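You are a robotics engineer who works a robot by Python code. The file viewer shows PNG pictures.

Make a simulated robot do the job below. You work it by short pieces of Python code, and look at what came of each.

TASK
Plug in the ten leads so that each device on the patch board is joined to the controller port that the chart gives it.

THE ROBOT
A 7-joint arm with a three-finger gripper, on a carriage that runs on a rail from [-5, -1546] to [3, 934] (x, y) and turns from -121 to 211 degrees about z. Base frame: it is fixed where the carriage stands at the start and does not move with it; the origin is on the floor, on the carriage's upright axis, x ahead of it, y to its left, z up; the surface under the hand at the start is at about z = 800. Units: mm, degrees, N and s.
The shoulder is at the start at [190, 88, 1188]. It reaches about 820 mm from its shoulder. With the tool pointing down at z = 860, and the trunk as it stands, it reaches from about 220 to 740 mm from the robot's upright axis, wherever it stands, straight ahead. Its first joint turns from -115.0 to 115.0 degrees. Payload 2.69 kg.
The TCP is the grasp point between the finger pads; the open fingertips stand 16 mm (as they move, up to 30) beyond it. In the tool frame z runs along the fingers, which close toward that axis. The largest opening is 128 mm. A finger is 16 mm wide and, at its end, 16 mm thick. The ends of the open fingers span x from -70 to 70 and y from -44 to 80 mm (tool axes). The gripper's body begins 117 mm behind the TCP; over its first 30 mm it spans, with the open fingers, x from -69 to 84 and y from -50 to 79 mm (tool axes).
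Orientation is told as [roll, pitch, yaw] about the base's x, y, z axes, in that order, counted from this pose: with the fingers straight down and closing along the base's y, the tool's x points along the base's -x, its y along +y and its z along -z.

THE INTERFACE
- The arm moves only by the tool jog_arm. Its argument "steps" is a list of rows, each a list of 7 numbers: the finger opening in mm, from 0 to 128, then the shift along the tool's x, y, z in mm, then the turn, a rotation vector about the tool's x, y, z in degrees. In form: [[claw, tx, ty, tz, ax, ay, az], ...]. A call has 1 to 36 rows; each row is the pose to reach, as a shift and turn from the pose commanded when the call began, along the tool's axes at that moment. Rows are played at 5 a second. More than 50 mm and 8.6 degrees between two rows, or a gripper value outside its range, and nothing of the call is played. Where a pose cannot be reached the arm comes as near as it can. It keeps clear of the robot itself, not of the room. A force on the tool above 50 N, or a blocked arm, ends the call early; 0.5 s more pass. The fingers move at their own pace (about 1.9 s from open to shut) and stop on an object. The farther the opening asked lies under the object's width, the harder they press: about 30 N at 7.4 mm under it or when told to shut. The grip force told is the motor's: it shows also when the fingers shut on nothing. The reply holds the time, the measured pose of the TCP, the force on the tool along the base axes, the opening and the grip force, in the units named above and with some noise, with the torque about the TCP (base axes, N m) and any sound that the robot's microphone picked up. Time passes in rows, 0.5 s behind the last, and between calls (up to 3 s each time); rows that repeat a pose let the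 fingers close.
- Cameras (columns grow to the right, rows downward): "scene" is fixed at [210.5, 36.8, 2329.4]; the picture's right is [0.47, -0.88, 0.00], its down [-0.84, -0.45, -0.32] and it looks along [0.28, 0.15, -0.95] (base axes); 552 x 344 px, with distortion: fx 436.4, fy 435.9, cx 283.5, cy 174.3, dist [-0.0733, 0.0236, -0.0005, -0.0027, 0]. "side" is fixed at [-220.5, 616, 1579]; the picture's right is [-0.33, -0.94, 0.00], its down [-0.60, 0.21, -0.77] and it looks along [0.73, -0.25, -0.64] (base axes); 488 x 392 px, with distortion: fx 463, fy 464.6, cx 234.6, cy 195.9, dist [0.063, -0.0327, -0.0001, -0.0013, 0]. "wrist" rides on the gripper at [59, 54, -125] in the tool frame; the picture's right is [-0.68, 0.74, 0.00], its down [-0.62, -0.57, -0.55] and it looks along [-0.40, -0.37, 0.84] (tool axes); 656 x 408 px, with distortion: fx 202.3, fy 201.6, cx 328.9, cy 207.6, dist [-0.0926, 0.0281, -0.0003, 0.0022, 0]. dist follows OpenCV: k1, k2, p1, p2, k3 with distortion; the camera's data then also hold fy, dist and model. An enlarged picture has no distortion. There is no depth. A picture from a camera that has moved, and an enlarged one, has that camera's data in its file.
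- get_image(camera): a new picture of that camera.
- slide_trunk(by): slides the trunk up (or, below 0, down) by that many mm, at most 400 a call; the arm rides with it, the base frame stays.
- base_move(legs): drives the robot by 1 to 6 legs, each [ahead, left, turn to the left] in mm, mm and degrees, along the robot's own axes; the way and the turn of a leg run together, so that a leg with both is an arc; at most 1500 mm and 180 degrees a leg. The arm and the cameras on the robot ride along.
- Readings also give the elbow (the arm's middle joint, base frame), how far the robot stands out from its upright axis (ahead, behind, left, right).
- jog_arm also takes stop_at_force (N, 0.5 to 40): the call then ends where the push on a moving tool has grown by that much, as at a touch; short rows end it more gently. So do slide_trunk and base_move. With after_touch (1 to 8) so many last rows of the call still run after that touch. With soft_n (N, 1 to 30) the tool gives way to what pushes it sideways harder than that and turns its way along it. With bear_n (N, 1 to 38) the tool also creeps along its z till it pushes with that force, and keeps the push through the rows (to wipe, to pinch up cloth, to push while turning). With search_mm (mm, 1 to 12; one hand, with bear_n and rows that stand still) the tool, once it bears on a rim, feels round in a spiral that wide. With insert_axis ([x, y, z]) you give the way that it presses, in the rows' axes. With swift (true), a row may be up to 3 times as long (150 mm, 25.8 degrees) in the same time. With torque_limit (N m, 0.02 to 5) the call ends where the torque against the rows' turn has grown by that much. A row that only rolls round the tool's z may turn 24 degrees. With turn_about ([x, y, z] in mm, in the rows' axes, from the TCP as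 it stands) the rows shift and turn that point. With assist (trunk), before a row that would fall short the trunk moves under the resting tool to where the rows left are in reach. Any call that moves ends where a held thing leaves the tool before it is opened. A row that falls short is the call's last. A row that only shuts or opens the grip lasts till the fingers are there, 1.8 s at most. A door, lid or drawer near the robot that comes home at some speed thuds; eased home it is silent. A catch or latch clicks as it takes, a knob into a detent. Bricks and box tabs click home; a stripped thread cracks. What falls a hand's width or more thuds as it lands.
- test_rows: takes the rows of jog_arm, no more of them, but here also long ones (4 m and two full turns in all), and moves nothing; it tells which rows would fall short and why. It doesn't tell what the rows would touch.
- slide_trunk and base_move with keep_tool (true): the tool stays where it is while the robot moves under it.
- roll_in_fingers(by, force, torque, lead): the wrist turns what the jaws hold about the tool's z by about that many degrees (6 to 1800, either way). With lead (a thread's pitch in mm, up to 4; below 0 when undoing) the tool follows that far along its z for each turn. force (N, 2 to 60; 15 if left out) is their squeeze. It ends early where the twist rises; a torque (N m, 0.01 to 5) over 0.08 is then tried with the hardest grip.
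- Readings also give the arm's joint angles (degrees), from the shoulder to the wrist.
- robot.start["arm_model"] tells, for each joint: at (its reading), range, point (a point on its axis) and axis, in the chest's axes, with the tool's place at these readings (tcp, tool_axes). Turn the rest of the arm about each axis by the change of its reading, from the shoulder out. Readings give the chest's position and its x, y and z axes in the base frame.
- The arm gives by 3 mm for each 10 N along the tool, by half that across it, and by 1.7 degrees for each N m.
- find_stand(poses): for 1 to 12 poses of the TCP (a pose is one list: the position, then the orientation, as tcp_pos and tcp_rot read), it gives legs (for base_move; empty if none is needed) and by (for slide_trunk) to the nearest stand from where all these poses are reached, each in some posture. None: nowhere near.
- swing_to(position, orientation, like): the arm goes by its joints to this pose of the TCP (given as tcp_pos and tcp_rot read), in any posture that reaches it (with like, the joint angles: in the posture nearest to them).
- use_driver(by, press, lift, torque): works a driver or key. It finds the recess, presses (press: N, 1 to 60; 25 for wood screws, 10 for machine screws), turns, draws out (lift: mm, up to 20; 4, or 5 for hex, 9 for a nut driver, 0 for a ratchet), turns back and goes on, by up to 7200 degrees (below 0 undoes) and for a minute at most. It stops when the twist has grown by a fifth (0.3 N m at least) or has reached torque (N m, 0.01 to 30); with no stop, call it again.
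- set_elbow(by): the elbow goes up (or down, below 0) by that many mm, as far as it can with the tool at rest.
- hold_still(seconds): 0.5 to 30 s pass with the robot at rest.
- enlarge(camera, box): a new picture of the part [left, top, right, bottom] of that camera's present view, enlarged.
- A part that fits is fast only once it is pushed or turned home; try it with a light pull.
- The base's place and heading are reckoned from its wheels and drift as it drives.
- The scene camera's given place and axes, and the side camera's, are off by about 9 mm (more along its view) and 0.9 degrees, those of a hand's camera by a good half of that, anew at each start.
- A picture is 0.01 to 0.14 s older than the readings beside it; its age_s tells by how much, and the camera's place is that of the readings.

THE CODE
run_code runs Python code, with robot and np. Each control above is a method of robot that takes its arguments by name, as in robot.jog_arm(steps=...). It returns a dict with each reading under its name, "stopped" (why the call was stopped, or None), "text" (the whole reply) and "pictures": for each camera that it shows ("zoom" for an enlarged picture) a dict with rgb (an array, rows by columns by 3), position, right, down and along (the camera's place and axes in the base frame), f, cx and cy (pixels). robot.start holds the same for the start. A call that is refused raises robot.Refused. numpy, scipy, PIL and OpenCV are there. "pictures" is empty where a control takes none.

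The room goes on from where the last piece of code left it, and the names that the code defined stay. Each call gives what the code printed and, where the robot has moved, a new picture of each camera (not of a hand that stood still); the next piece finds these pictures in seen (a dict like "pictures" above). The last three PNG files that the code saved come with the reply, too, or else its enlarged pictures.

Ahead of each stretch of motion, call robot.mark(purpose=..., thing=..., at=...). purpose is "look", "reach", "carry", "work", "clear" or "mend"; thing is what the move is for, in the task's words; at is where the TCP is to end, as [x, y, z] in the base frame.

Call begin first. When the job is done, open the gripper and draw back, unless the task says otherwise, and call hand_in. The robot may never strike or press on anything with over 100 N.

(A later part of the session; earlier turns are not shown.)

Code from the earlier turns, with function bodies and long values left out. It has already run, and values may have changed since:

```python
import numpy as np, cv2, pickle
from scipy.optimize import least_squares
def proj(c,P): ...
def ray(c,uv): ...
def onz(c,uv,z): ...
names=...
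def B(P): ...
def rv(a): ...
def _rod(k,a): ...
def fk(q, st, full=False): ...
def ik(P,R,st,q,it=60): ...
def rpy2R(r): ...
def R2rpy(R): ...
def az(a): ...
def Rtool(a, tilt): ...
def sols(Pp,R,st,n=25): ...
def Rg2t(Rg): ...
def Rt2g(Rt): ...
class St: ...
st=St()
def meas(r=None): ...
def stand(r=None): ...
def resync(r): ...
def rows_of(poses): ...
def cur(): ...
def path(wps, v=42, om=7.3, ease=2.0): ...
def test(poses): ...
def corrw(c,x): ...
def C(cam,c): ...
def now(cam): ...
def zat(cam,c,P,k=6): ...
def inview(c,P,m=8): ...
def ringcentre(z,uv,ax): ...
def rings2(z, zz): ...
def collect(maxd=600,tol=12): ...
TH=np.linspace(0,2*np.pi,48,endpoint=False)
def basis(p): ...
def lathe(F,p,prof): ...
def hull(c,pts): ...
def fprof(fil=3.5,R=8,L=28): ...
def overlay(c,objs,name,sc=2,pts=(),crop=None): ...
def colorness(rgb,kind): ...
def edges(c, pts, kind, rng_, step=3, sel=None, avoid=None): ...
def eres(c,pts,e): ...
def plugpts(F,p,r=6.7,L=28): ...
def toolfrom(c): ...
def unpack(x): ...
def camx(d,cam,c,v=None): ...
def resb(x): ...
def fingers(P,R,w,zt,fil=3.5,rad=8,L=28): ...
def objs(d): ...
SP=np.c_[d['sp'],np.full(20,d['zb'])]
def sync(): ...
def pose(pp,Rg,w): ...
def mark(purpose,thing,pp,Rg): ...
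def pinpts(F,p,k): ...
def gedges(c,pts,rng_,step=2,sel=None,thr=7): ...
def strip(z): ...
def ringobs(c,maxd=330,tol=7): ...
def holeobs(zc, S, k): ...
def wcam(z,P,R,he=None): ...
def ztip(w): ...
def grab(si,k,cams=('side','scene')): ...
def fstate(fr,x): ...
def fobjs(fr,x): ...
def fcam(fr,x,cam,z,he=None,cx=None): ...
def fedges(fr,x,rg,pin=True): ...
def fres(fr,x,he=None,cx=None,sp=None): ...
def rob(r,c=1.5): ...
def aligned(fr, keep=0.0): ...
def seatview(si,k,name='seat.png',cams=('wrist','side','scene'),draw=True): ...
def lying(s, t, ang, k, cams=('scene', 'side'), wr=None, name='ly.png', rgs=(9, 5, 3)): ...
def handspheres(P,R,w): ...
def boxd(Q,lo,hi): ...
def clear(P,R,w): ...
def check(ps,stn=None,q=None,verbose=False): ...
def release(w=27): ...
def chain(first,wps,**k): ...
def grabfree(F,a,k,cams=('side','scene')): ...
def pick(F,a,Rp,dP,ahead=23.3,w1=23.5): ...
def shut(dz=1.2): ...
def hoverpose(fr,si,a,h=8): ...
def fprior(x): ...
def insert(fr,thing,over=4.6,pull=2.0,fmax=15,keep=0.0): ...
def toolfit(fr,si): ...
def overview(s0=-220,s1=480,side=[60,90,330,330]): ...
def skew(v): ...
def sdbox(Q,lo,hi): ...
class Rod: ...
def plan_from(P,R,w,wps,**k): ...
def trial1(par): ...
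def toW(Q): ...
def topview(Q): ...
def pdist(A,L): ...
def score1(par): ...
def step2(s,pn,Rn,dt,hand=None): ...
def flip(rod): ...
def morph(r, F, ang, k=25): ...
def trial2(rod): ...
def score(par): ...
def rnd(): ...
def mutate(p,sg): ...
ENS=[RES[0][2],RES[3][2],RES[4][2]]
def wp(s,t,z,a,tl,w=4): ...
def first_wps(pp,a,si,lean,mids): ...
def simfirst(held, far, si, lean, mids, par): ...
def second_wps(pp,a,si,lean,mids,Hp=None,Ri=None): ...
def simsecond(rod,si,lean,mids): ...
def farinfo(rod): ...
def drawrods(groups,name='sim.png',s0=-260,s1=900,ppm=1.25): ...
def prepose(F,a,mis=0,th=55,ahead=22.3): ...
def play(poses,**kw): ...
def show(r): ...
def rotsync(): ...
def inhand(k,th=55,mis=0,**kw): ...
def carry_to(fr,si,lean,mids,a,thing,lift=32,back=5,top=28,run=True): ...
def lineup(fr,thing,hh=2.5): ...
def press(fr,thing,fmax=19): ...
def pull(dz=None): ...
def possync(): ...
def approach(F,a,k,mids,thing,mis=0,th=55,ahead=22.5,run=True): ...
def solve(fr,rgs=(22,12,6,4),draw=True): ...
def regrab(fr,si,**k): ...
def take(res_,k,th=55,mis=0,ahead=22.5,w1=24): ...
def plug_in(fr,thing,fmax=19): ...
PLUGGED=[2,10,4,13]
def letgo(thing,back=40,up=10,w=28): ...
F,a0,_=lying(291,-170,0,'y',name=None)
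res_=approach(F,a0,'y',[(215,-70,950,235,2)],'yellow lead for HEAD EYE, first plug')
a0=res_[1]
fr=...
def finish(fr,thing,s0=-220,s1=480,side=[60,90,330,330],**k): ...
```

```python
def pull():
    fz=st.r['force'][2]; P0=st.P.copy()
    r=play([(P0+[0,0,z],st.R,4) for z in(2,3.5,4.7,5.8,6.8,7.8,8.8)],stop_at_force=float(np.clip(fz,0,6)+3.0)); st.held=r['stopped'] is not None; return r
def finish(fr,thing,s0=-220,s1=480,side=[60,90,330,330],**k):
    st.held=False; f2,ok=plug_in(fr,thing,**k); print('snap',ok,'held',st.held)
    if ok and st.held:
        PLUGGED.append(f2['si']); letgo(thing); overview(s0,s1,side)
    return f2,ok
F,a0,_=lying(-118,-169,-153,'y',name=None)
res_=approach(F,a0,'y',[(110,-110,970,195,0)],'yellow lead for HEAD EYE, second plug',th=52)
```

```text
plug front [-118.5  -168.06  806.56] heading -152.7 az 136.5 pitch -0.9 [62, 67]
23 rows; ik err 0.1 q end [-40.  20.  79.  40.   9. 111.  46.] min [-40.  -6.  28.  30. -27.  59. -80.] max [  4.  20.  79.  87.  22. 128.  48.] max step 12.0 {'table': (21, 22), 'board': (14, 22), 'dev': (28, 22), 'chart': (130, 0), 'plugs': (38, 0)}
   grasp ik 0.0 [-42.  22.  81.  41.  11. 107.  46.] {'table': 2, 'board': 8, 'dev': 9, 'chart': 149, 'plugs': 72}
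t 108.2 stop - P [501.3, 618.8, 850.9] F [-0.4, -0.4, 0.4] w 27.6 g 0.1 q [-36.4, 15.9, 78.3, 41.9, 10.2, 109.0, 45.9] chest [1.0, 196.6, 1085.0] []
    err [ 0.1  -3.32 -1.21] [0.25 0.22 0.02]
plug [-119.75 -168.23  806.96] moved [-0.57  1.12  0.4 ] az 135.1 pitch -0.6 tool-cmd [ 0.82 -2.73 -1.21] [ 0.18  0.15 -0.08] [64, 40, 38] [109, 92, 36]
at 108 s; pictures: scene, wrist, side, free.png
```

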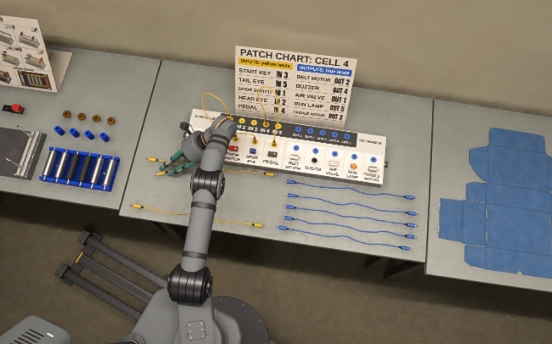

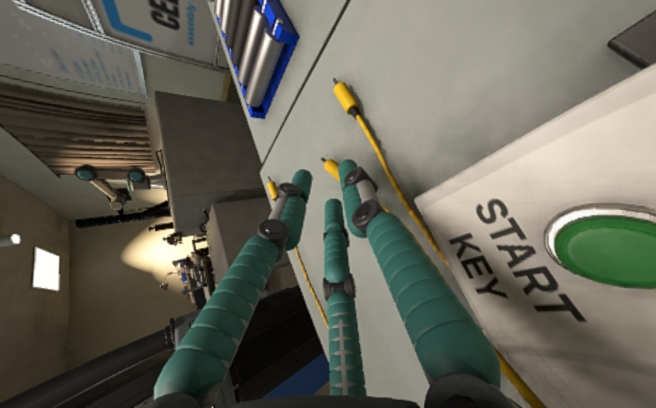

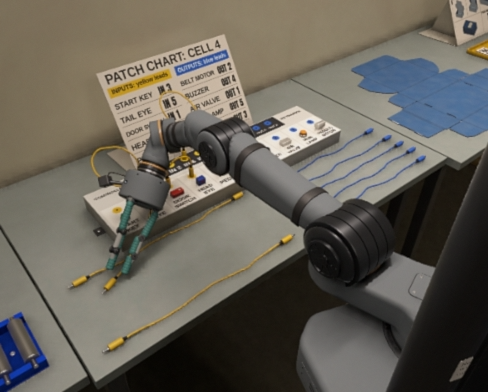

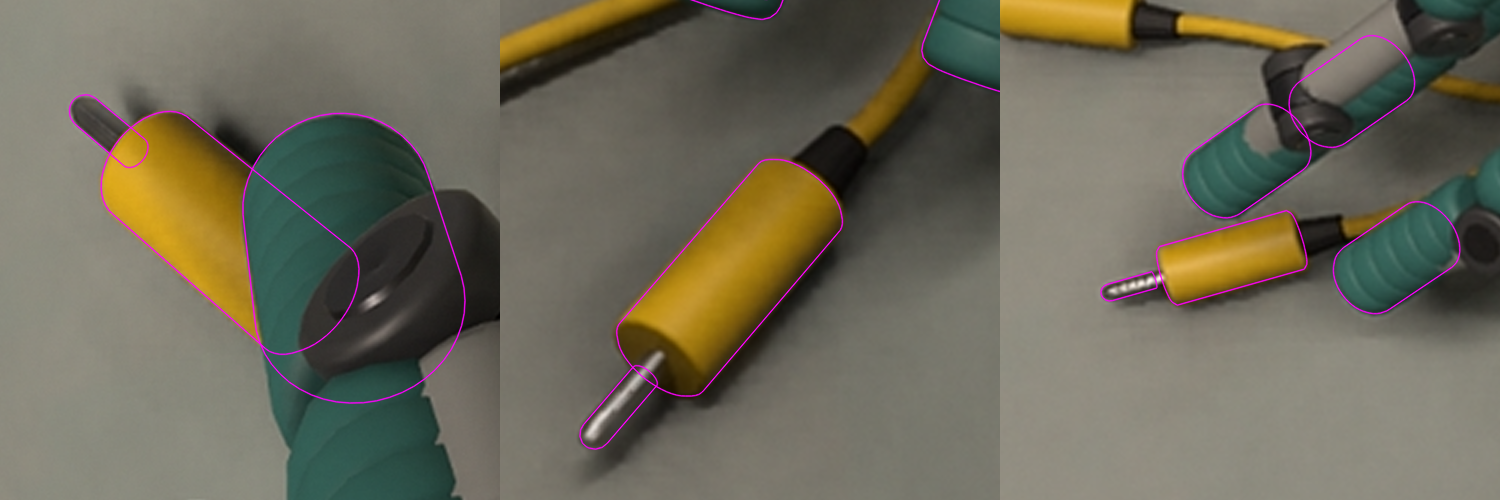

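```python
F,a0,_,dP=res_; Rp=Rtool(a0-2,47); print(clear(*pose(F-23.5*az(a0)+[0,0,2],Rp,23)))
fr=take((F,a0,Rp,dP),'y',th=47,mis=-2,ahead=23.8)
if fr: fr=carry_to(fr,11,220,[(10,-95,990,160,4),(135,45,995,212,-34)],a0,'yellow lead to IN 2',lift=40,back=3)
```

```text
{'table': 2.2715723265138195, 'board': 16.11207200677306, 'dev': 28.549867831904642, 'chart': 169.03225330421645, 'plugs': 84.98745041068621}
t 111.1 stop stopped in row 10: the force on the tool changed by as much as was ask P [489.3, 634.8, 833.2] F [0.3, -0.5, 1.0] w 24.8 g 0.0 q [-46.2, 25.5, 72.9, 54.1, 15.0, 95.1, 50.0] chest [1.2, 196.7, 1084.9] []
touch at pinch z 808.6, plug axis 807.0
t 112.0 stop - P [489.2, 634.5, 832.7] F [-0.1, 0.5, 0.2] w 16.9 g 29.5 q [-46.1, 25.5, 73.1, 54.1, 15.1, 94.9, 49.9] chest [1.2, 196.7, 1084.9] []
    err [0.43 1.98 0.89] [0.19 0.24 0.02]
tool-given [ 0.13 -0.33 -0.54  0.1  -0.37  0.32] | in hand: side -0.0 up -0.5 ahead 23.9 pitch 6.2 yaw 5.5 dw -1.7 | rings 0 False med res 0.38 [[57, 28], [19, 23], [13, 0]]
22 rows; ik err 0.1 q end [ 21. -45.  56.  68.  35.  26. -25.] min [-48. -45.  35.  21. -43.  26. -25.] max [ 21.  27.  71.  75.  35. 133.  56.] max step 17.0 {'table': (14, 0), 'board': (28, 0), 'dev': (38, 0), 'chart': (50, 21), 'plugs': (30, 21)}
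   seated: {'table': 48, 'board': 4, 'dev': 45, 'chart': 36, 'plugs': 22}
t 116.9 stop - P [763.7, 464.6, 905.7] F [-0.1, 0.9, -0.5] w 16.9 g 30.1 q [10.5, -31.5, 51.7, 77.4, 48.8, 23.9, -40.6] chest [1.1, 196.8, 1084.9] []
    err [-1.68 -1.61 -0.21] [ 0.01 -0.05  0.07]
tool-given [-1.4   1.05 -0.37 -0.    0.54  0.1 ] | in hand: side 0.0 up -0.7 ahead 23.8 pitch 7.1 yaw 3.3 dw -1.8 | rings 3 True med res 0.30 [[62, 27], [23, 11], [4, 0]]
tip-socket [-4.33  0.13  8.59] lean deg [-2.57  1.2 ] | tool-cmd [-2.63 -0.82  0.07] [0.13 0.47 0.2 ]
at 117 s; pictures: scene, wrist, side, fit.png
```

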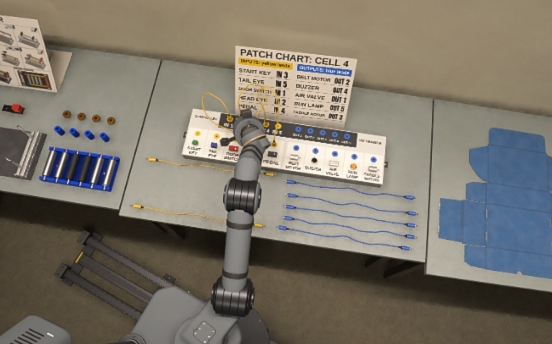

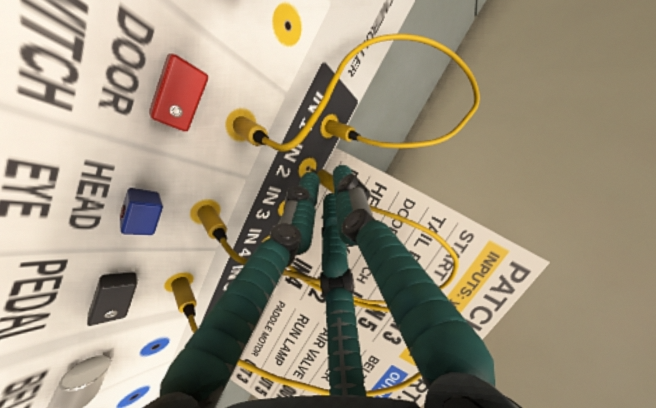

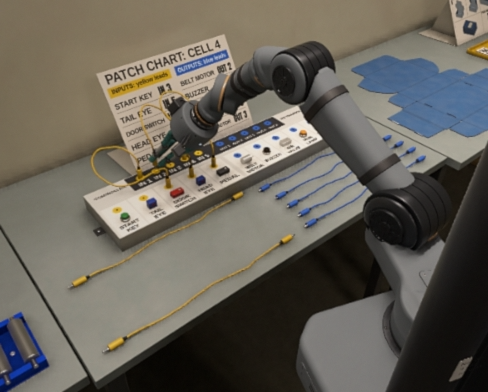

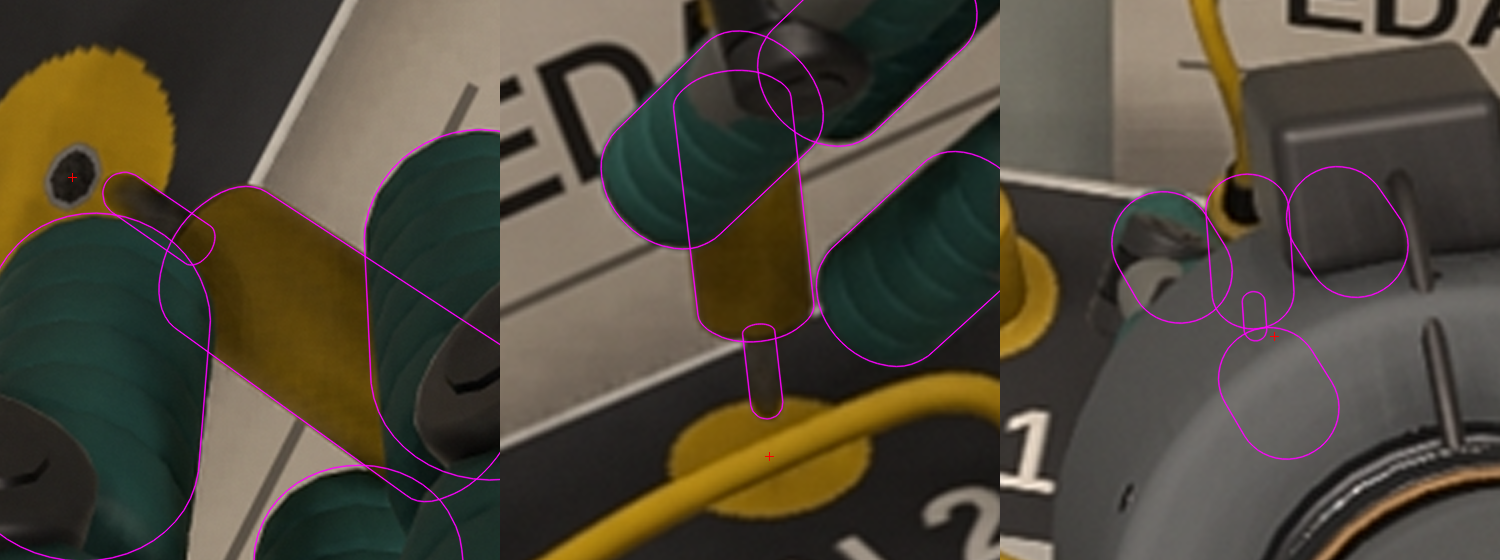

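```python
def arcring(zc,j):
    k='b' if j%10>=5 else 'y'; r0=10.9 if j<10 else 11.55; x=np.r_[SP[j,:2],r0]; sc=zc['f']/((SP[j]-zc['position'])@zc['along'])
    for rg in(4.0,1.2):
        pts=np.c_[x[0]+x[2]*np.cos(TH),x[1]+x[2]*np.sin(TH),np.full(48,SP[j,2])]; I,N,E=edges(zc,pts,k,max(rg*sc*.7,3),step=2.5,avoid='g')
        if len(E)<20: return None
        P=onz(zc,E,SP[j,2])[:,:2]; x=least_squares(lambda y:np.r_[rob((np.linalg.norm(P-y[:2],axis=1)-y[2])/.3,2 if rg>2 else .8),(y[2]-r0)/.15],x).x
    good=np.abs(np.linalg.norm(P-x[:2],axis=1)-x[2])<0.45; ang=np.arctan2(*(P[good]-x[:2]).T[::-1])
    if len(set(((ang+np.pi)/(2*np.pi)*16).astype(int)))<9 or abs(x[2]-r0)>.45: return None
    return proj(zc,np.r_[x[:2],SP[j,2]])[0]
def ringobs(c,maxd=330,tol=7):
    cc=C('wrist',c); got={}; dist=np.linalg.norm(SP-cc['position'],axis=1); vis=inview(cc,SP)&(dist<maxd); done=np.zeros(20,bool); zs=[]
    for i in np.argsort(dist):
        if not vis[i] or done[i]: continue
        z=zat('wrist',c,SP[i],k=5); zc=C('wrist',z); done|=inview(zc,SP,70); done[i]=True; zs.append((z,zc))
        for ci,uv,P,rad in rings2(zc,SP[0,2]):
            d=np.linalg.norm(SP-P,axis=1); j=d.argmin()
            if d[j]<tol and ci==((j%10)>=5) and j not in got: got[j]=(strip(z),uv)
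    for z,zc in zs:
        for j in np.where(inview(zc,SP,45)&vis)[0]:
            if j not in got and ray(zc,proj(zc,SP[j]))[0,2]<-.3:
                uv=arcring(zc,j)
                if uv is not None: got[j]=(strip(z),uv)
    return got
fr=regrab(fr,11)
print({names[j]:(proj(fcam(fr,fr['x'],'wrist',z),SP[j])[0]-uv).round(1) for j,(z,uv) in fr['rings'].items()})
```

```text
tool-given [-1.81  1.11 -0.32  0.04  0.17  0.08] | in hand: side 0.0 up -0.8 ahead 23.7 pitch 7.4 yaw 3.1 dw -1.8 | rings 6 True med res 0.32 [[59, 28], [23, 11], [4, 0]]
tip-socket [-4.54  0.18  8.85] lean deg [-2.55  1.17] | tool-cmd [-3.03 -0.77  0.13] [0.18 0.09 0.17]
{'TAIL': array([-0.4,  0.5]), 'BELT': array([-0.1,  0. ]), 'DOOR': array([-0.8, -0.2]), 'HEAD': array([-0.4, -0.4]), 'PEDAL': array([ 0.2, -0.3]), 'IN2': array([-1.4, -0.1])}
at 117 s; pictures: fit.png
```

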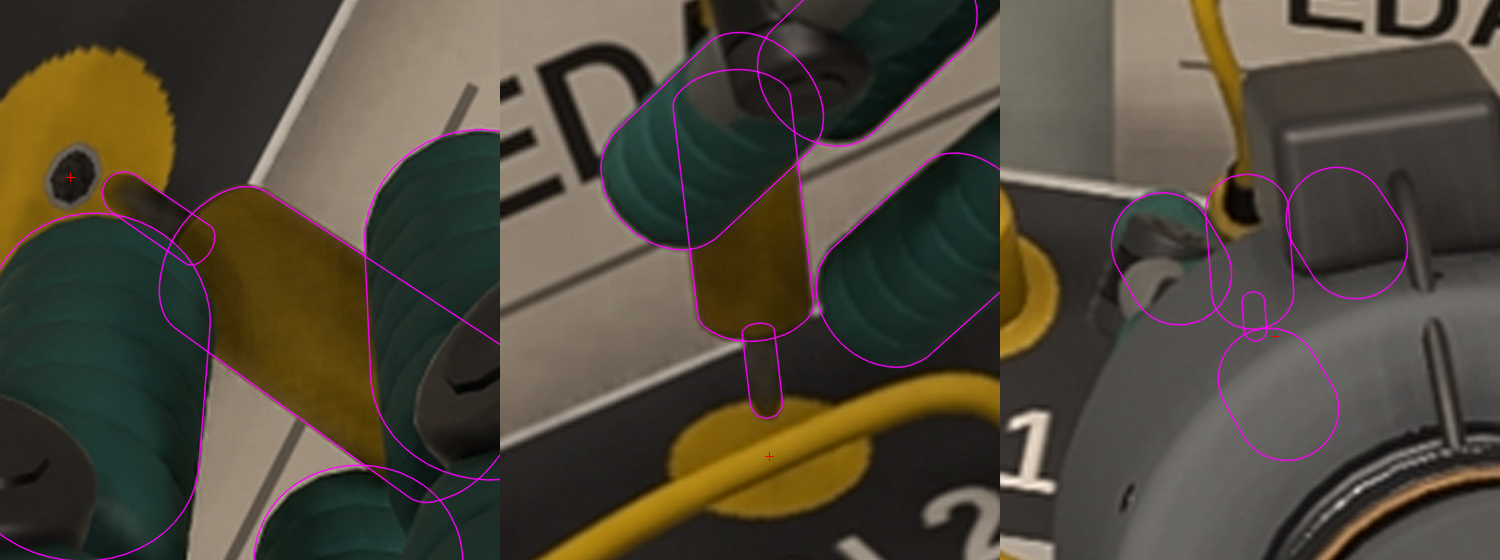

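```python
f2,ok=finish(fr,'yellow lead into IN 2')
```

```text
t 117.7 stop - P [766.2, 466.2, 899.9] F [-0.6, 0.7, -0.1] w 16.9 g 30.0 q [13.0, -35.6, 52.9, 77.6, 53.3, 19.3, -43.3] chest [1.1, 196.6, 1084.9] []
    err [-1.42 -0.89  0.77] [ 0.18 -0.01  0.02]
tool-given [-1.22  1.23 -0.52 -0.05  0.24  0.11] | in hand: side 0.0 up -0.8 ahead 23.6 pitch 7.9 yaw 2.9 dw -1.8 | rings 6 True med res 0.29 [[55, 26], [15, 17], [0, 0]]
tip-socket [0.29 0.27 2.4 ] lean deg [-0.67 -0.14] | tool-cmd [-2.29 -0.39  0.  ] [0.17 0.26 0.11]
t 120.5 stop stopped in row 12: the force on the tool changed by as much as was ask P [766.7, 465.8, 882.1] F [-2.3, -1.7, 3.4] w 16.9 g 29.6 q [20.8, -45.6, 57.1, 74.5, 61.6, 15.8, -48.4] chest [0.4, 195.9, 1084.1] ['heard: snap']
    err [-0.03 -0.88 -0.04] [ 0.79 -0.84 -0.16]
t 122.3 stop stopped in row 6: the force on the tool changed by as much as was aske P [765.8, 465.0, 882.9] F [-0.2, -2.3, -3.7] w 16.9 g 30.3 q [16.8, -40.7, 55.7, 76.1, 57.8, 16.9, -45.9] chest [1.0, 197.1, 1084.9] []
    err [-0.93 -1.68 -0.16] [-0.04  0.06 -0.13]
5 rings; tool-cmd [-2.24  0.3   0.19] pinch over socket [ 0.13  0.58 23.88] depth if not slipped 13.3
snap True held True
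t 123.8 stop - P [746.2, 447.6, 920.5] F [0.3, -0.1, -0.7] w 27.5 g 0.1 q [19.6, -43.1, 47.4, 83.8, 56.4, 17.3, -44.9] chest [0.7, 197.0, 1084.8] []
    err [-0.62 -0.4  -1.79] [-0.04  0.06 -0.33]
at 124 s; pictures: scene, wrist, side, a.png, top.png, side.png
```

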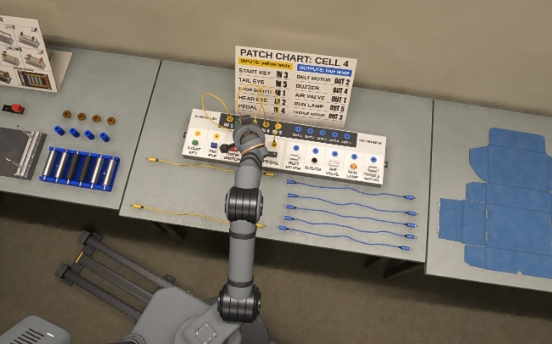

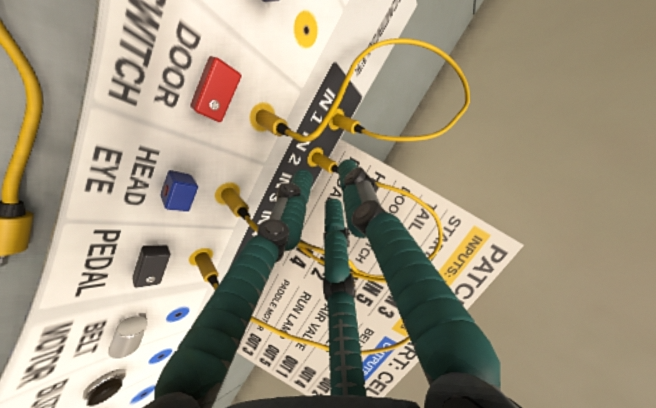

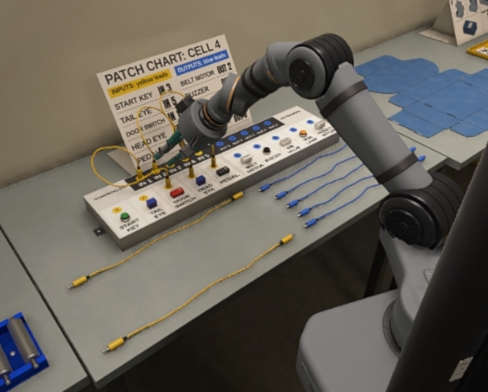

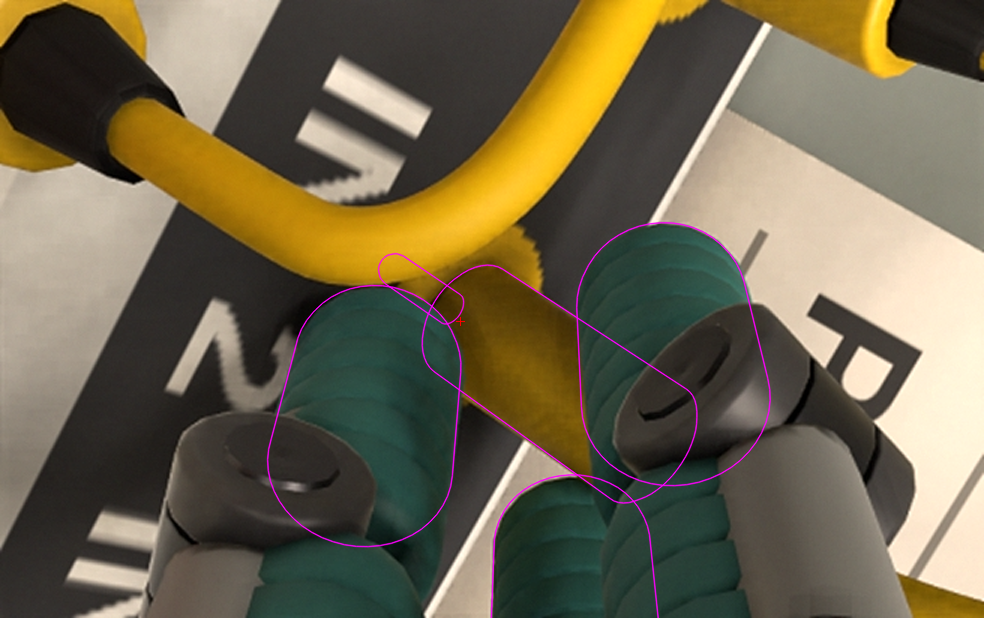

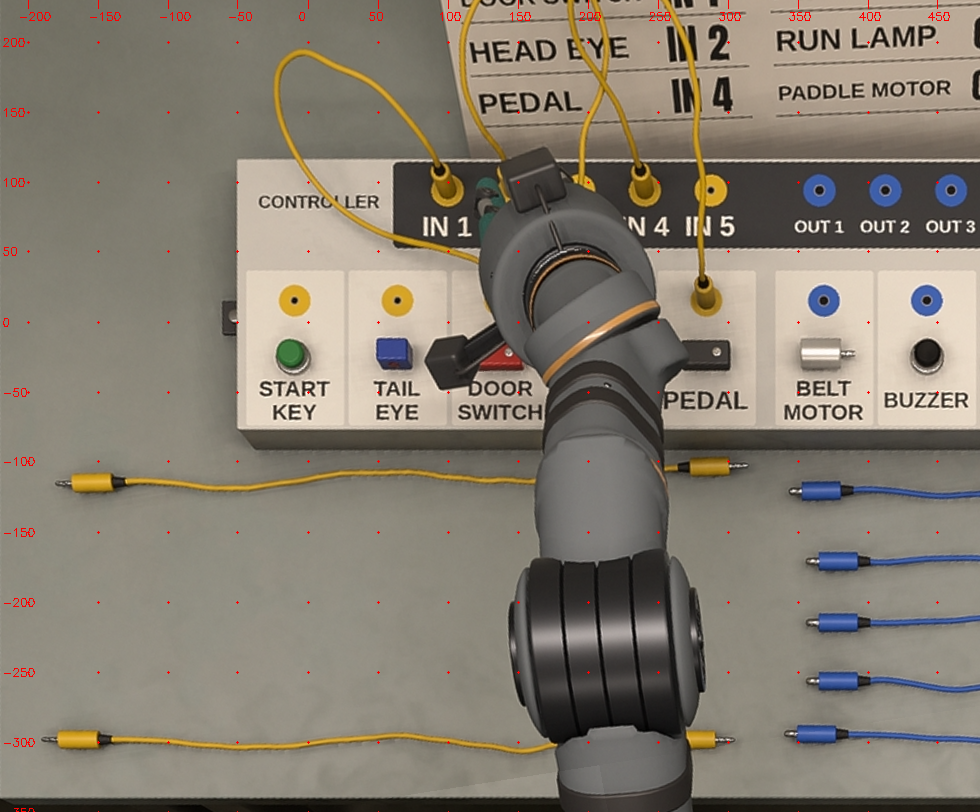

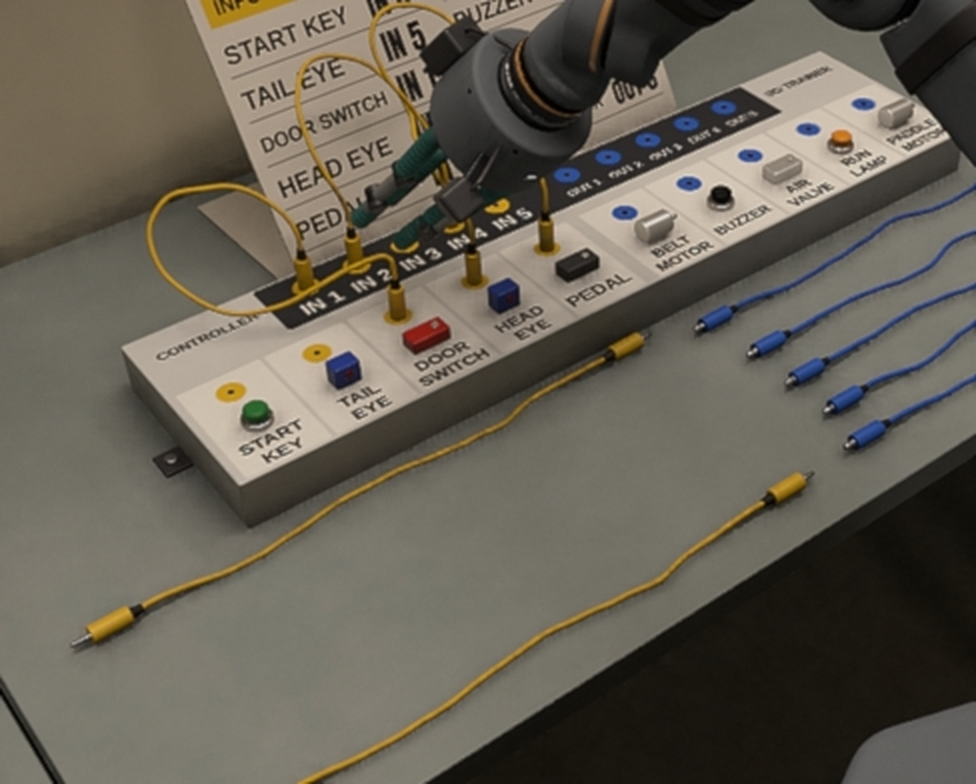

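```python
G_=[]
for nm,lean,m in [('direct',144,[(-90,-80,900,120,15)]),
  ('front',144,[(-150,-250,880,130,40),(-130,-330,930,135,20),(-60,-150,940,140,-10)]),
  ('front-high',144,[(-80,-230,1000,125,20),(40,-320,1090,135,0),(10,-150,1010,140,-20)]),
  ('front-left',144,[(-220,-230,870,130,45),(-230,-330,900,135,30),(-110,-150,920,140,0)])]:
    A=[simfirst((-133,-114),(264,-102),0,lean,m,p) for p in ENS]; G_.append(A); print(nm,[farinfo(r) for r in A])
drawrods(G_,s0=-220,s1=450,ppm=1.3)
```

```text
direct ['front (307,-109,808) heading 12 wrist x 519 y 508', 'front (310,-113,809) heading 6 wrist x 541 y 517', 'front (311,-117,809) heading -5 wrist x 586 y 532']
front ['front (224,-130,809) heading 18 wrist x 446 y 562', 'front (228,-134,809) heading 16 wrist x 452 y 564', 'front (224,-126,809) heading 24 wrist x 429 y 546']
front-high ['front (245,-143,809) heading 13 wrist x 462 y 553', 'front (254,-152,809) heading 2 wrist x 501 y 564', 'front (258,-139,810) heading 2 wrist x 518 y 566']
front-left ['front (192,-115,809) heading 24 wrist x 429 y 579', 'front (195,-116,809) heading 25 wrist x 427 y 574', 'front (212,-258,809) heading -38 wrist x 574 y 574']
at 124 s; pictures: sim.png
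```

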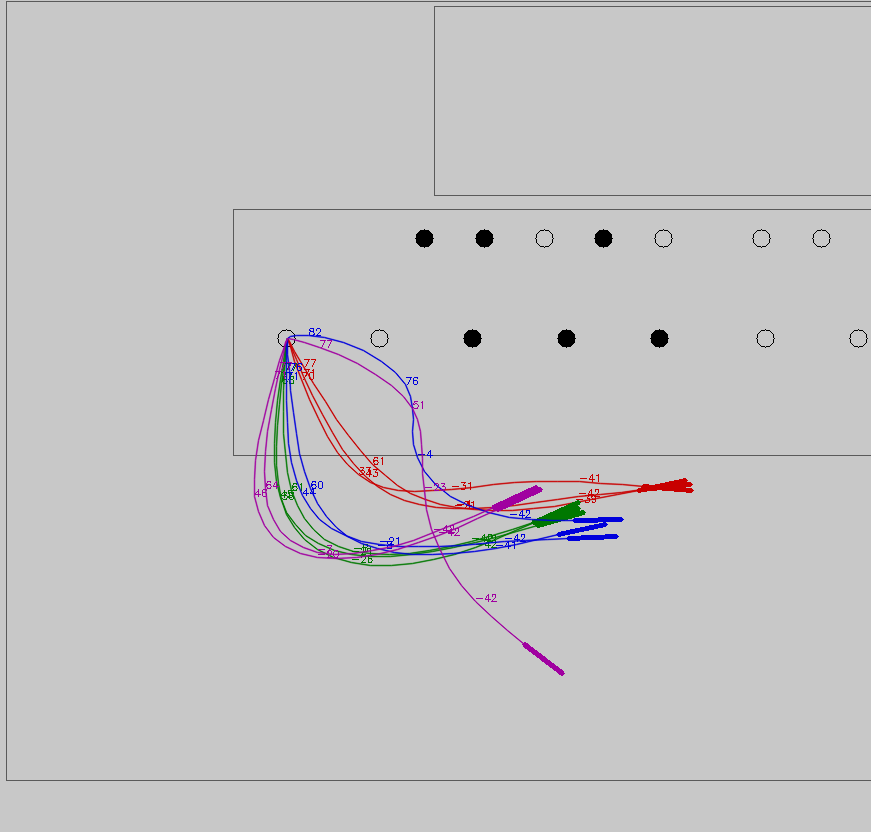

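```python
mY1=[(-125,-240,920,126,30),(-70,-330,1000,135,8),(-35,-150,965,140,-17)]
A=[simfirst((-133,-114),(264,-102),0,144,mY1,p) for p in ENS]; print([farinfo(r) for r in A])
F,a0,_=lying(-170,-114,181,'y',name=None)
approach(F,a0,'y',[(40,-110,965,180,0)],'',th=50,run=False)
Rp,G,pre=prepose(F,a0,0,50); ps=plan_from(*pose(G,Rp,4),first_wps(G,a0,0,144,mY1)); check(ps,q=np.array([-40,20,70,70,55,70,45.]))
for lean in(144,254): print(lean,clear(*pose(SP[0]+[0,0,23.5],Rtool(lean,-40),15.5)), ik(*pose(SP[0]+[0,0,23.5],Rtool(lean,-40),15.5)[:2],stand(),[-40,0,70,50,-60,60,110] if lean<200 else [-10,0,50,80,30,50,-70],300))
```

```text
['front (228,-152,809) heading 11 wrist x 457 y 571', 'front (241,-147,809) heading 5 wrist x 489 y 573', 'front (254,-166,809) heading -1 wrist x 504 y 565']
plug front [-167.35 -114.99  806.9 ] heading -178.7 az 110.5 pitch -0.3 [62, 62]
22 rows; ik err 0.1 q end [-47.  27.  63.  75.  41.  72.  59.] min [-47. -40.  26.  56. -28.  17. -41.] max [ 16.  27.  63. 100.  53. 101.  66.] max step 21.0 {'table': (22, 21), 'board': (31, 21), 'dev': (39, 21), 'chart': (82, 0), 'plugs': (15, 1)}
   grasp ik 0.0 [-48.  26.  66.  74.  43.  70.  59.] {'table': 2, 'board': 24, 'dev': 33, 'chart': 218, 'plugs': 113}
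20 rows; ik err 8.1 q end [-44.  -5.  77.  17. -67. 102.  87.] min [-60. -11.   6.  17. -67.  66.  59.] max [-39.  18.  77. 109.  46. 108. 100.] max step 20.0 {'table': (15, 0), 'board': (31, 0), 'dev': (17, 19), 'chart': (221, 0), 'plugs': (112, 0)}
144 {'table': 48.10043094207708, 'board': 3.800430942077128, 'dev': 4.117864803055127, 'chart': 939.0, 'plugs': 120.95687845522005} (array([-50.22,  -0.02,  79.21,  20.7 , -69.66,  95.94,  94.6 ]), np.float64(0.06301515876966539))
254 {'table': 48.10043094207708, 'board': 3.800430942077128, 'dev': 3.916576458290047, 'chart': 147.317311969622, 'plugs': 79.94620331191572} (array([-16.87,  -5.55,  49.46,  87.47,  55.31,  38.99, -85.09]), np.float64(0.034876106935255134))
at 124 s; pictures: scene, wrist, side, 641_zoom.png, 643_zoom.png
```

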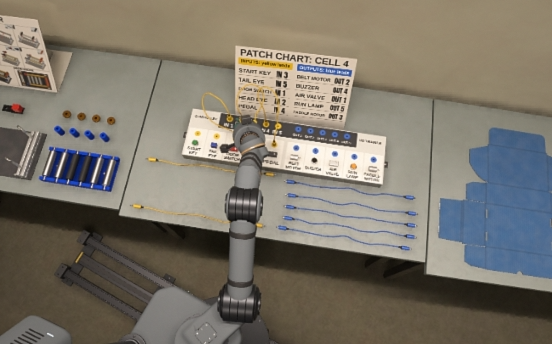

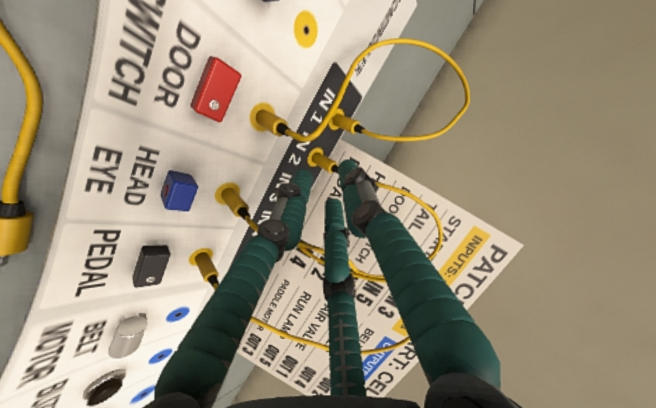

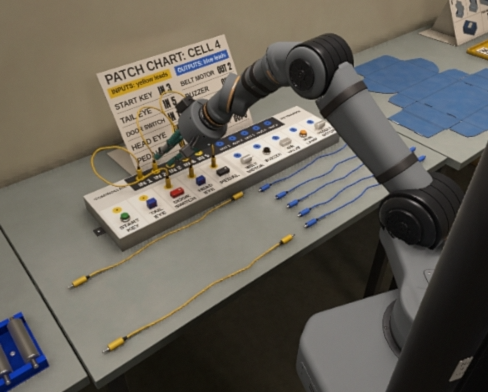

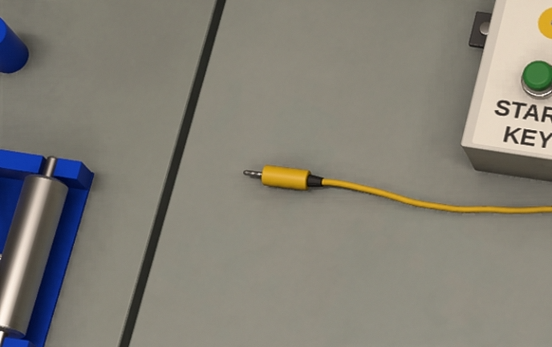

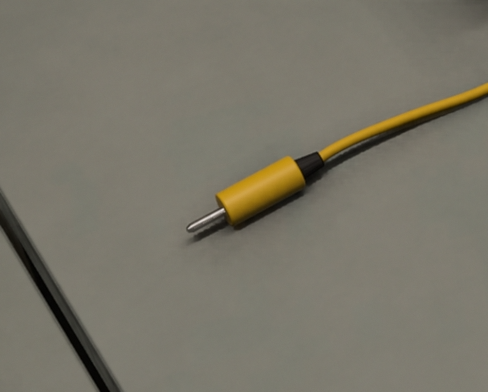

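```python
res_=approach(F,a0,'y',[(160,-25,968,208,-24),(20,-115,955,165,10)],'yellow lead for START KEY, first plug',th=51)
for lean in(150,155,160):
    ps=plan_from(*pose(G,Rp,4),[(G+[0,0,32],Rp,4)]+[wp(*m) for m in mY1]+[(SP[0]+[0,0,75],Rtool(lean,-39),4),(SP[0]+[0,0,46],Rtool(lean,-39),4),(SP[0]+[0,0,23.5],Rtool(lean,-39),4)]); check(ps)
```

```text
23 rows; ik err 0.1 q end [-48.  28.  64.  75.  41.  73.  58.] min [-48. -38.  27.  42. -30.  18. -41.] max [ 15.  29.  64.  95.  52. 114.  66.] max step 23.0 {'table': (21, 22), 'board': (29, 22), 'dev': (37, 22), 'chart': (83, 0), 'plugs': (27, 0)}
   grasp ik 0.0 [-49.  28.  67.  73.  43.  71.  58.] {'table': 2, 'board': 22, 'dev': 31, 'chart': 216, 'plugs': 111}
t 128.9 stop - P [515.9, 671.5, 852.9] F [0.4, 0.3, -1.0] w 27.5 g 0.1 q [-45.9, 25.3, 63.0, 76.3, 42.2, 72.2, 58.0] chest [0.8, 197.0, 1084.8] []
    err [ 0.7  -1.62  0.27] [-0.09  0.04 -0.18]
plug [-167.12 -114.88  807.16] moved [ 0.18 -0.18  0.26] az 110.3 pitch -0.0 tool-cmd [ 1.17 -1.32  1.41] [-0.39 -0.1  -0.1 ] [58, 38, 33] [120, 76, 33]
21 rows; ik err 0.1 q end [-57.  10.  67.  47. -64.  75. 105.] min [-66.   7.   7.  39. -64.  68.  59.] max [-47.  25.  67. 108.  43.  89. 105.] max step 10.0 {'table': (15, 0), 'board': (8, 20), 'dev': (4, 20), 'chart': (223, 0), 'plugs': (115, 0)}
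21 rows; ik err 0.1 q end [-59.  13.  62.  58. -64.  65. 109.] min [-66.  10.   7.  49. -64.  65.  59.] max [-47.  25.  65. 108.  43.  84. 109.] max step 9.0 {'table': (15, 0), 'board': (8, 20), 'dev': (2, 20), 'chart': (223, 0), 'plugs': (115, 0)}
21 rows; ik err 0.1 q end [-61.  16.  58.  66. -65.  57. 111.] min [-66.  12.   7.  58. -65.  57.  59.] max [-47.  25.  65. 108.  43.  84. 111.] max step 10.0 {'table': (15, 0), 'board': (8, 20), 'dev': (1, 20), 'chart': (223, 0), 'plugs': (115, 0)}
at 129 s; pictures: scene, wrist, side, free.png
```

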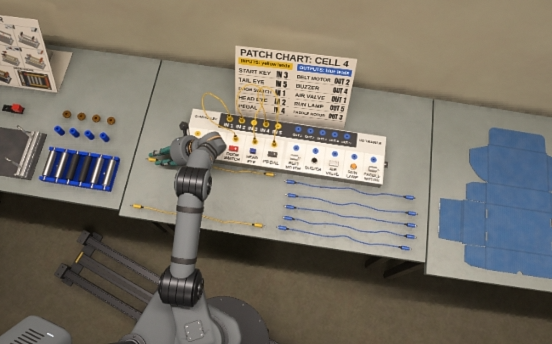

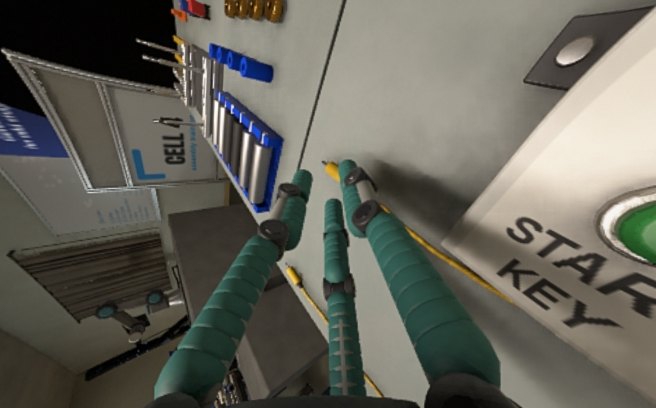

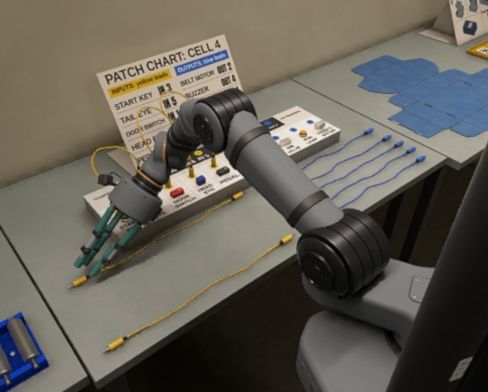

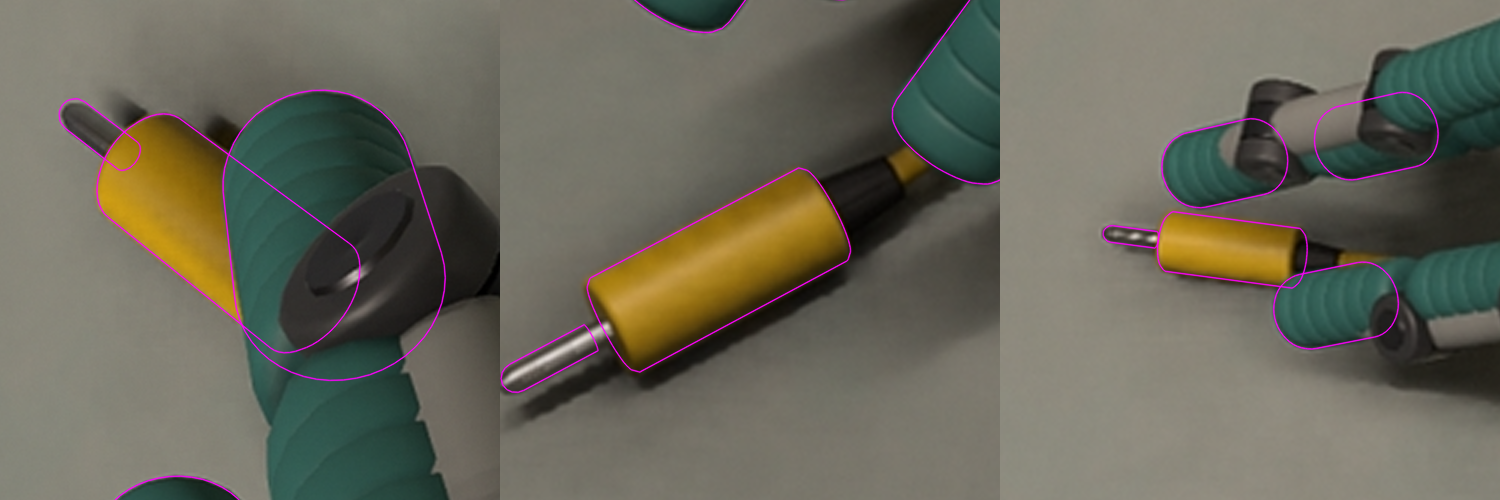

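```python
a0=res_[1]; fr=take(res_,'y',th=51,ahead=23.3)
if fr: fr=carry_to(fr,0,148,mY1,a0,'yellow lead to START KEY socket',back=0)
```

```text
t 131.6 stop stopped in row 10: the force on the tool changed by as much as was ask P [508.9, 684.7, 833.4] F [0.3, -0.9, 0.0] w 24.3 g 0.0 q [-46.7, 24.6, 66.4, 74.7, 44.7, 70.5, 57.0] chest [0.5, 196.9, 1084.8] []
touch at pinch z 809.8, plug axis 807.2
t 132.6 stop - P [509.9, 684.6, 830.5] F [1.1, 0.8, 0.6] w 16.6 g 29.8 q [-46.7, 24.6, 66.7, 74.6, 44.9, 70.4, 56.9] chest [0.5, 196.8, 1084.9] []
    err [-0.77 -0.66 -1.49] [0.27 0.14 0.02]
tool-given [-0.71 -0.07  0.79 -0.65 -0.11  0.28] | in hand: side -0.0 up -0.9 ahead 24.2 pitch 2.5 yaw 0.7 dw -1.4 | rings 0 False med res 0.27 [[64, 48], [24, 20], [13, 0]]
20 rows; ik err 0.1 q end [-56.   8.  67.  41. -63.  82. 100.] min [-65.   6.   7.  34. -63.  68.  59.] max [-47.  25.  67. 108.  44.  92. 100.] max step 13.0 {'table': (15, 0), 'board': (31, 19), 'dev': (16, 19), 'chart': (224, 0), 'plugs': (115, 0)}
   seated: {'table': 50, 'board': 5, 'dev': 3, 'chart': 939, 'plugs': 121}
t 137.1 stop - P [640.0, 616.0, 903.9] F [-0.2, -0.1, -0.3] w 16.6 g 30.0 q [-54.3, 6.4, 66.7, 41.1, -62.9, 82.0, 100.1] chest [0.5, 196.9, 1084.8] []
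    err [-0.14  1.72 -3.92] [ 0.15  0.18 -0.  ]
tool-given [-1.03  0.48  1.11  0.41  0.   -0.06] | in hand: side -0.0 up -1.6 ahead 24.4 pitch 3.9 yaw 0.4 dw -1.7 | rings 2 True med res 0.36 [[71, 50], [28, 24], [10, 0]]
tip-socket [-0.9   2.63  5.98] lean deg [-1.17  1.58] | tool-cmd [-0.63  1.81 -2.08] [ 0.62  0.16 -0.07]
at 137 s; pictures: scene, wrist, side, fit.png
```

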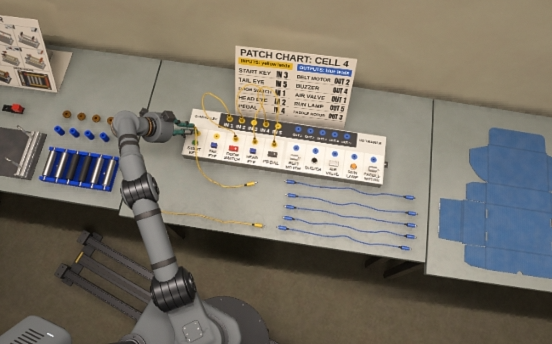

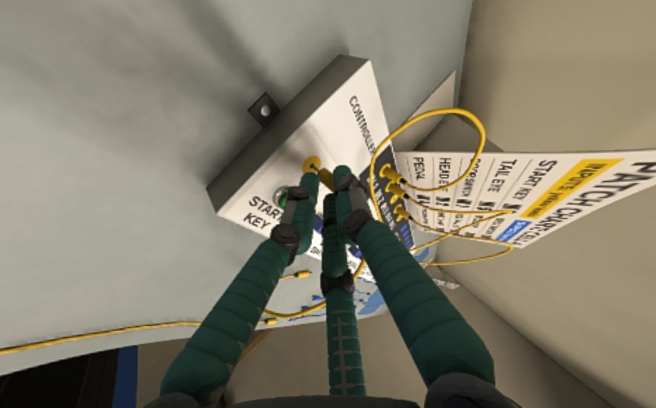

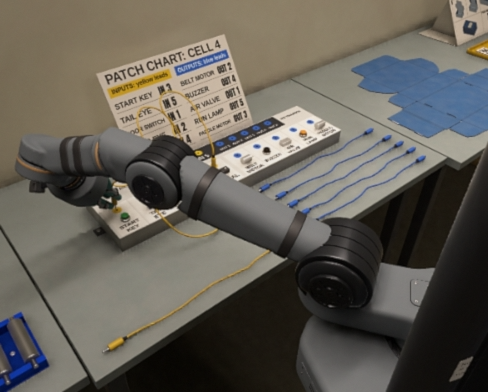

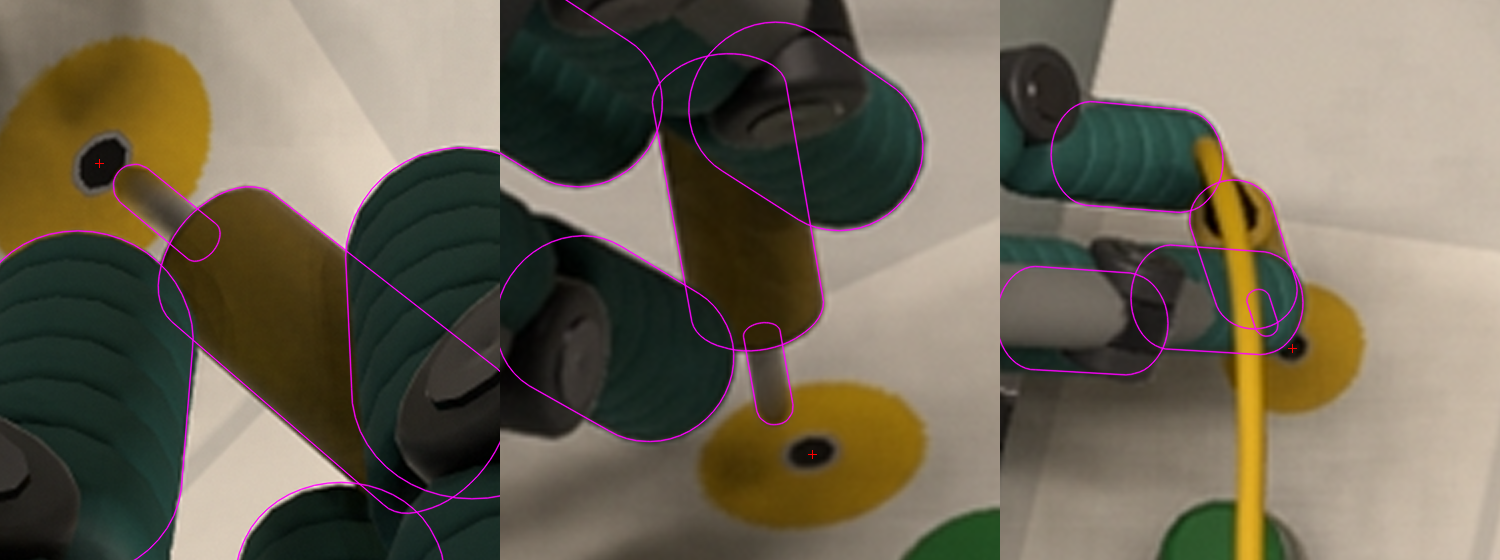

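```python
f2,ok=finish(fr,'yellow lead into START KEY socket')
```

```text
t 138.0 stop - P [639.7, 612.3, 902.3] F [0.3, 0.2, 0.2] w 16.6 g 29.5 q [-55.1, 6.7, 67.0, 42.6, -65.2, 81.4, 102.3] chest [0.6, 196.8, 1084.8] []
    err [-0.23 -0.84 -1.28] [ 0.33 -0.02  0.08]
tool-given [-1.29  0.89 -0.06  0.31  0.05 -0.11] | in hand: side -0.1 up -1.6 ahead 24.4 pitch 4.0 yaw 0.6 dw -1.8 | rings 2 True med res 0.33 [[68, 44], [26, 21], [12, 0]]
tip-socket [-0.05 -1.4   3.9 ] lean deg [-0.05 -0.03] | tool-cmd [-0.76  0.39 -0.77] [ 0.63 -0.04 -0.03]
t 140.7 stop stopped in row 11: the force on the tool changed by as much as was ask P [639.8, 614.4, 884.9] F [-0.7, -1.4, 3.5] w 16.6 g 29.5 q [-55.3, 6.6, 69.5, 42.4, -66.0, 79.6, 105.4] chest [-0.5, 195.8, 1085.6] ['heard: snap']
    err [-0.13 -0.11  0.29] [-0.02 -0.81 -0.08]
t 142.4 stop stopped in row 6: the force on the tool changed by as much as was aske P [641.6, 614.8, 884.9] F [-1.9, -0.7, -4.5] w 16.6 g 29.0 q [-54.8, 6.3, 69.4, 41.6, -65.1, 80.4, 103.9] chest [0.7, 196.8, 1083.6] []
    err [ 1.67  0.29 -0.47] [ 0.36  0.14 -0.18]
1 rings; tool-cmd [ 1.    0.22 -0.35] pinch over socket [ 1.69 -0.28 24.05] depth if not slipped 13.9
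snap True held True
t 143.9 stop - P [618.7, 629.3, 925.2] F [0.5, 0.1, -0.3] w 27.6 g 0.1 q [-56.0, 5.0, 65.0, 41.2, -66.2, 86.9, 99.9] chest [0.6, 196.6, 1083.5] []
    err [ 0.28  1.37 -1.1 ] [ 0.27  0.11 -0.08]
at 144 s; pictures: scene, wrist, side, a.png, top.png, side.png
```

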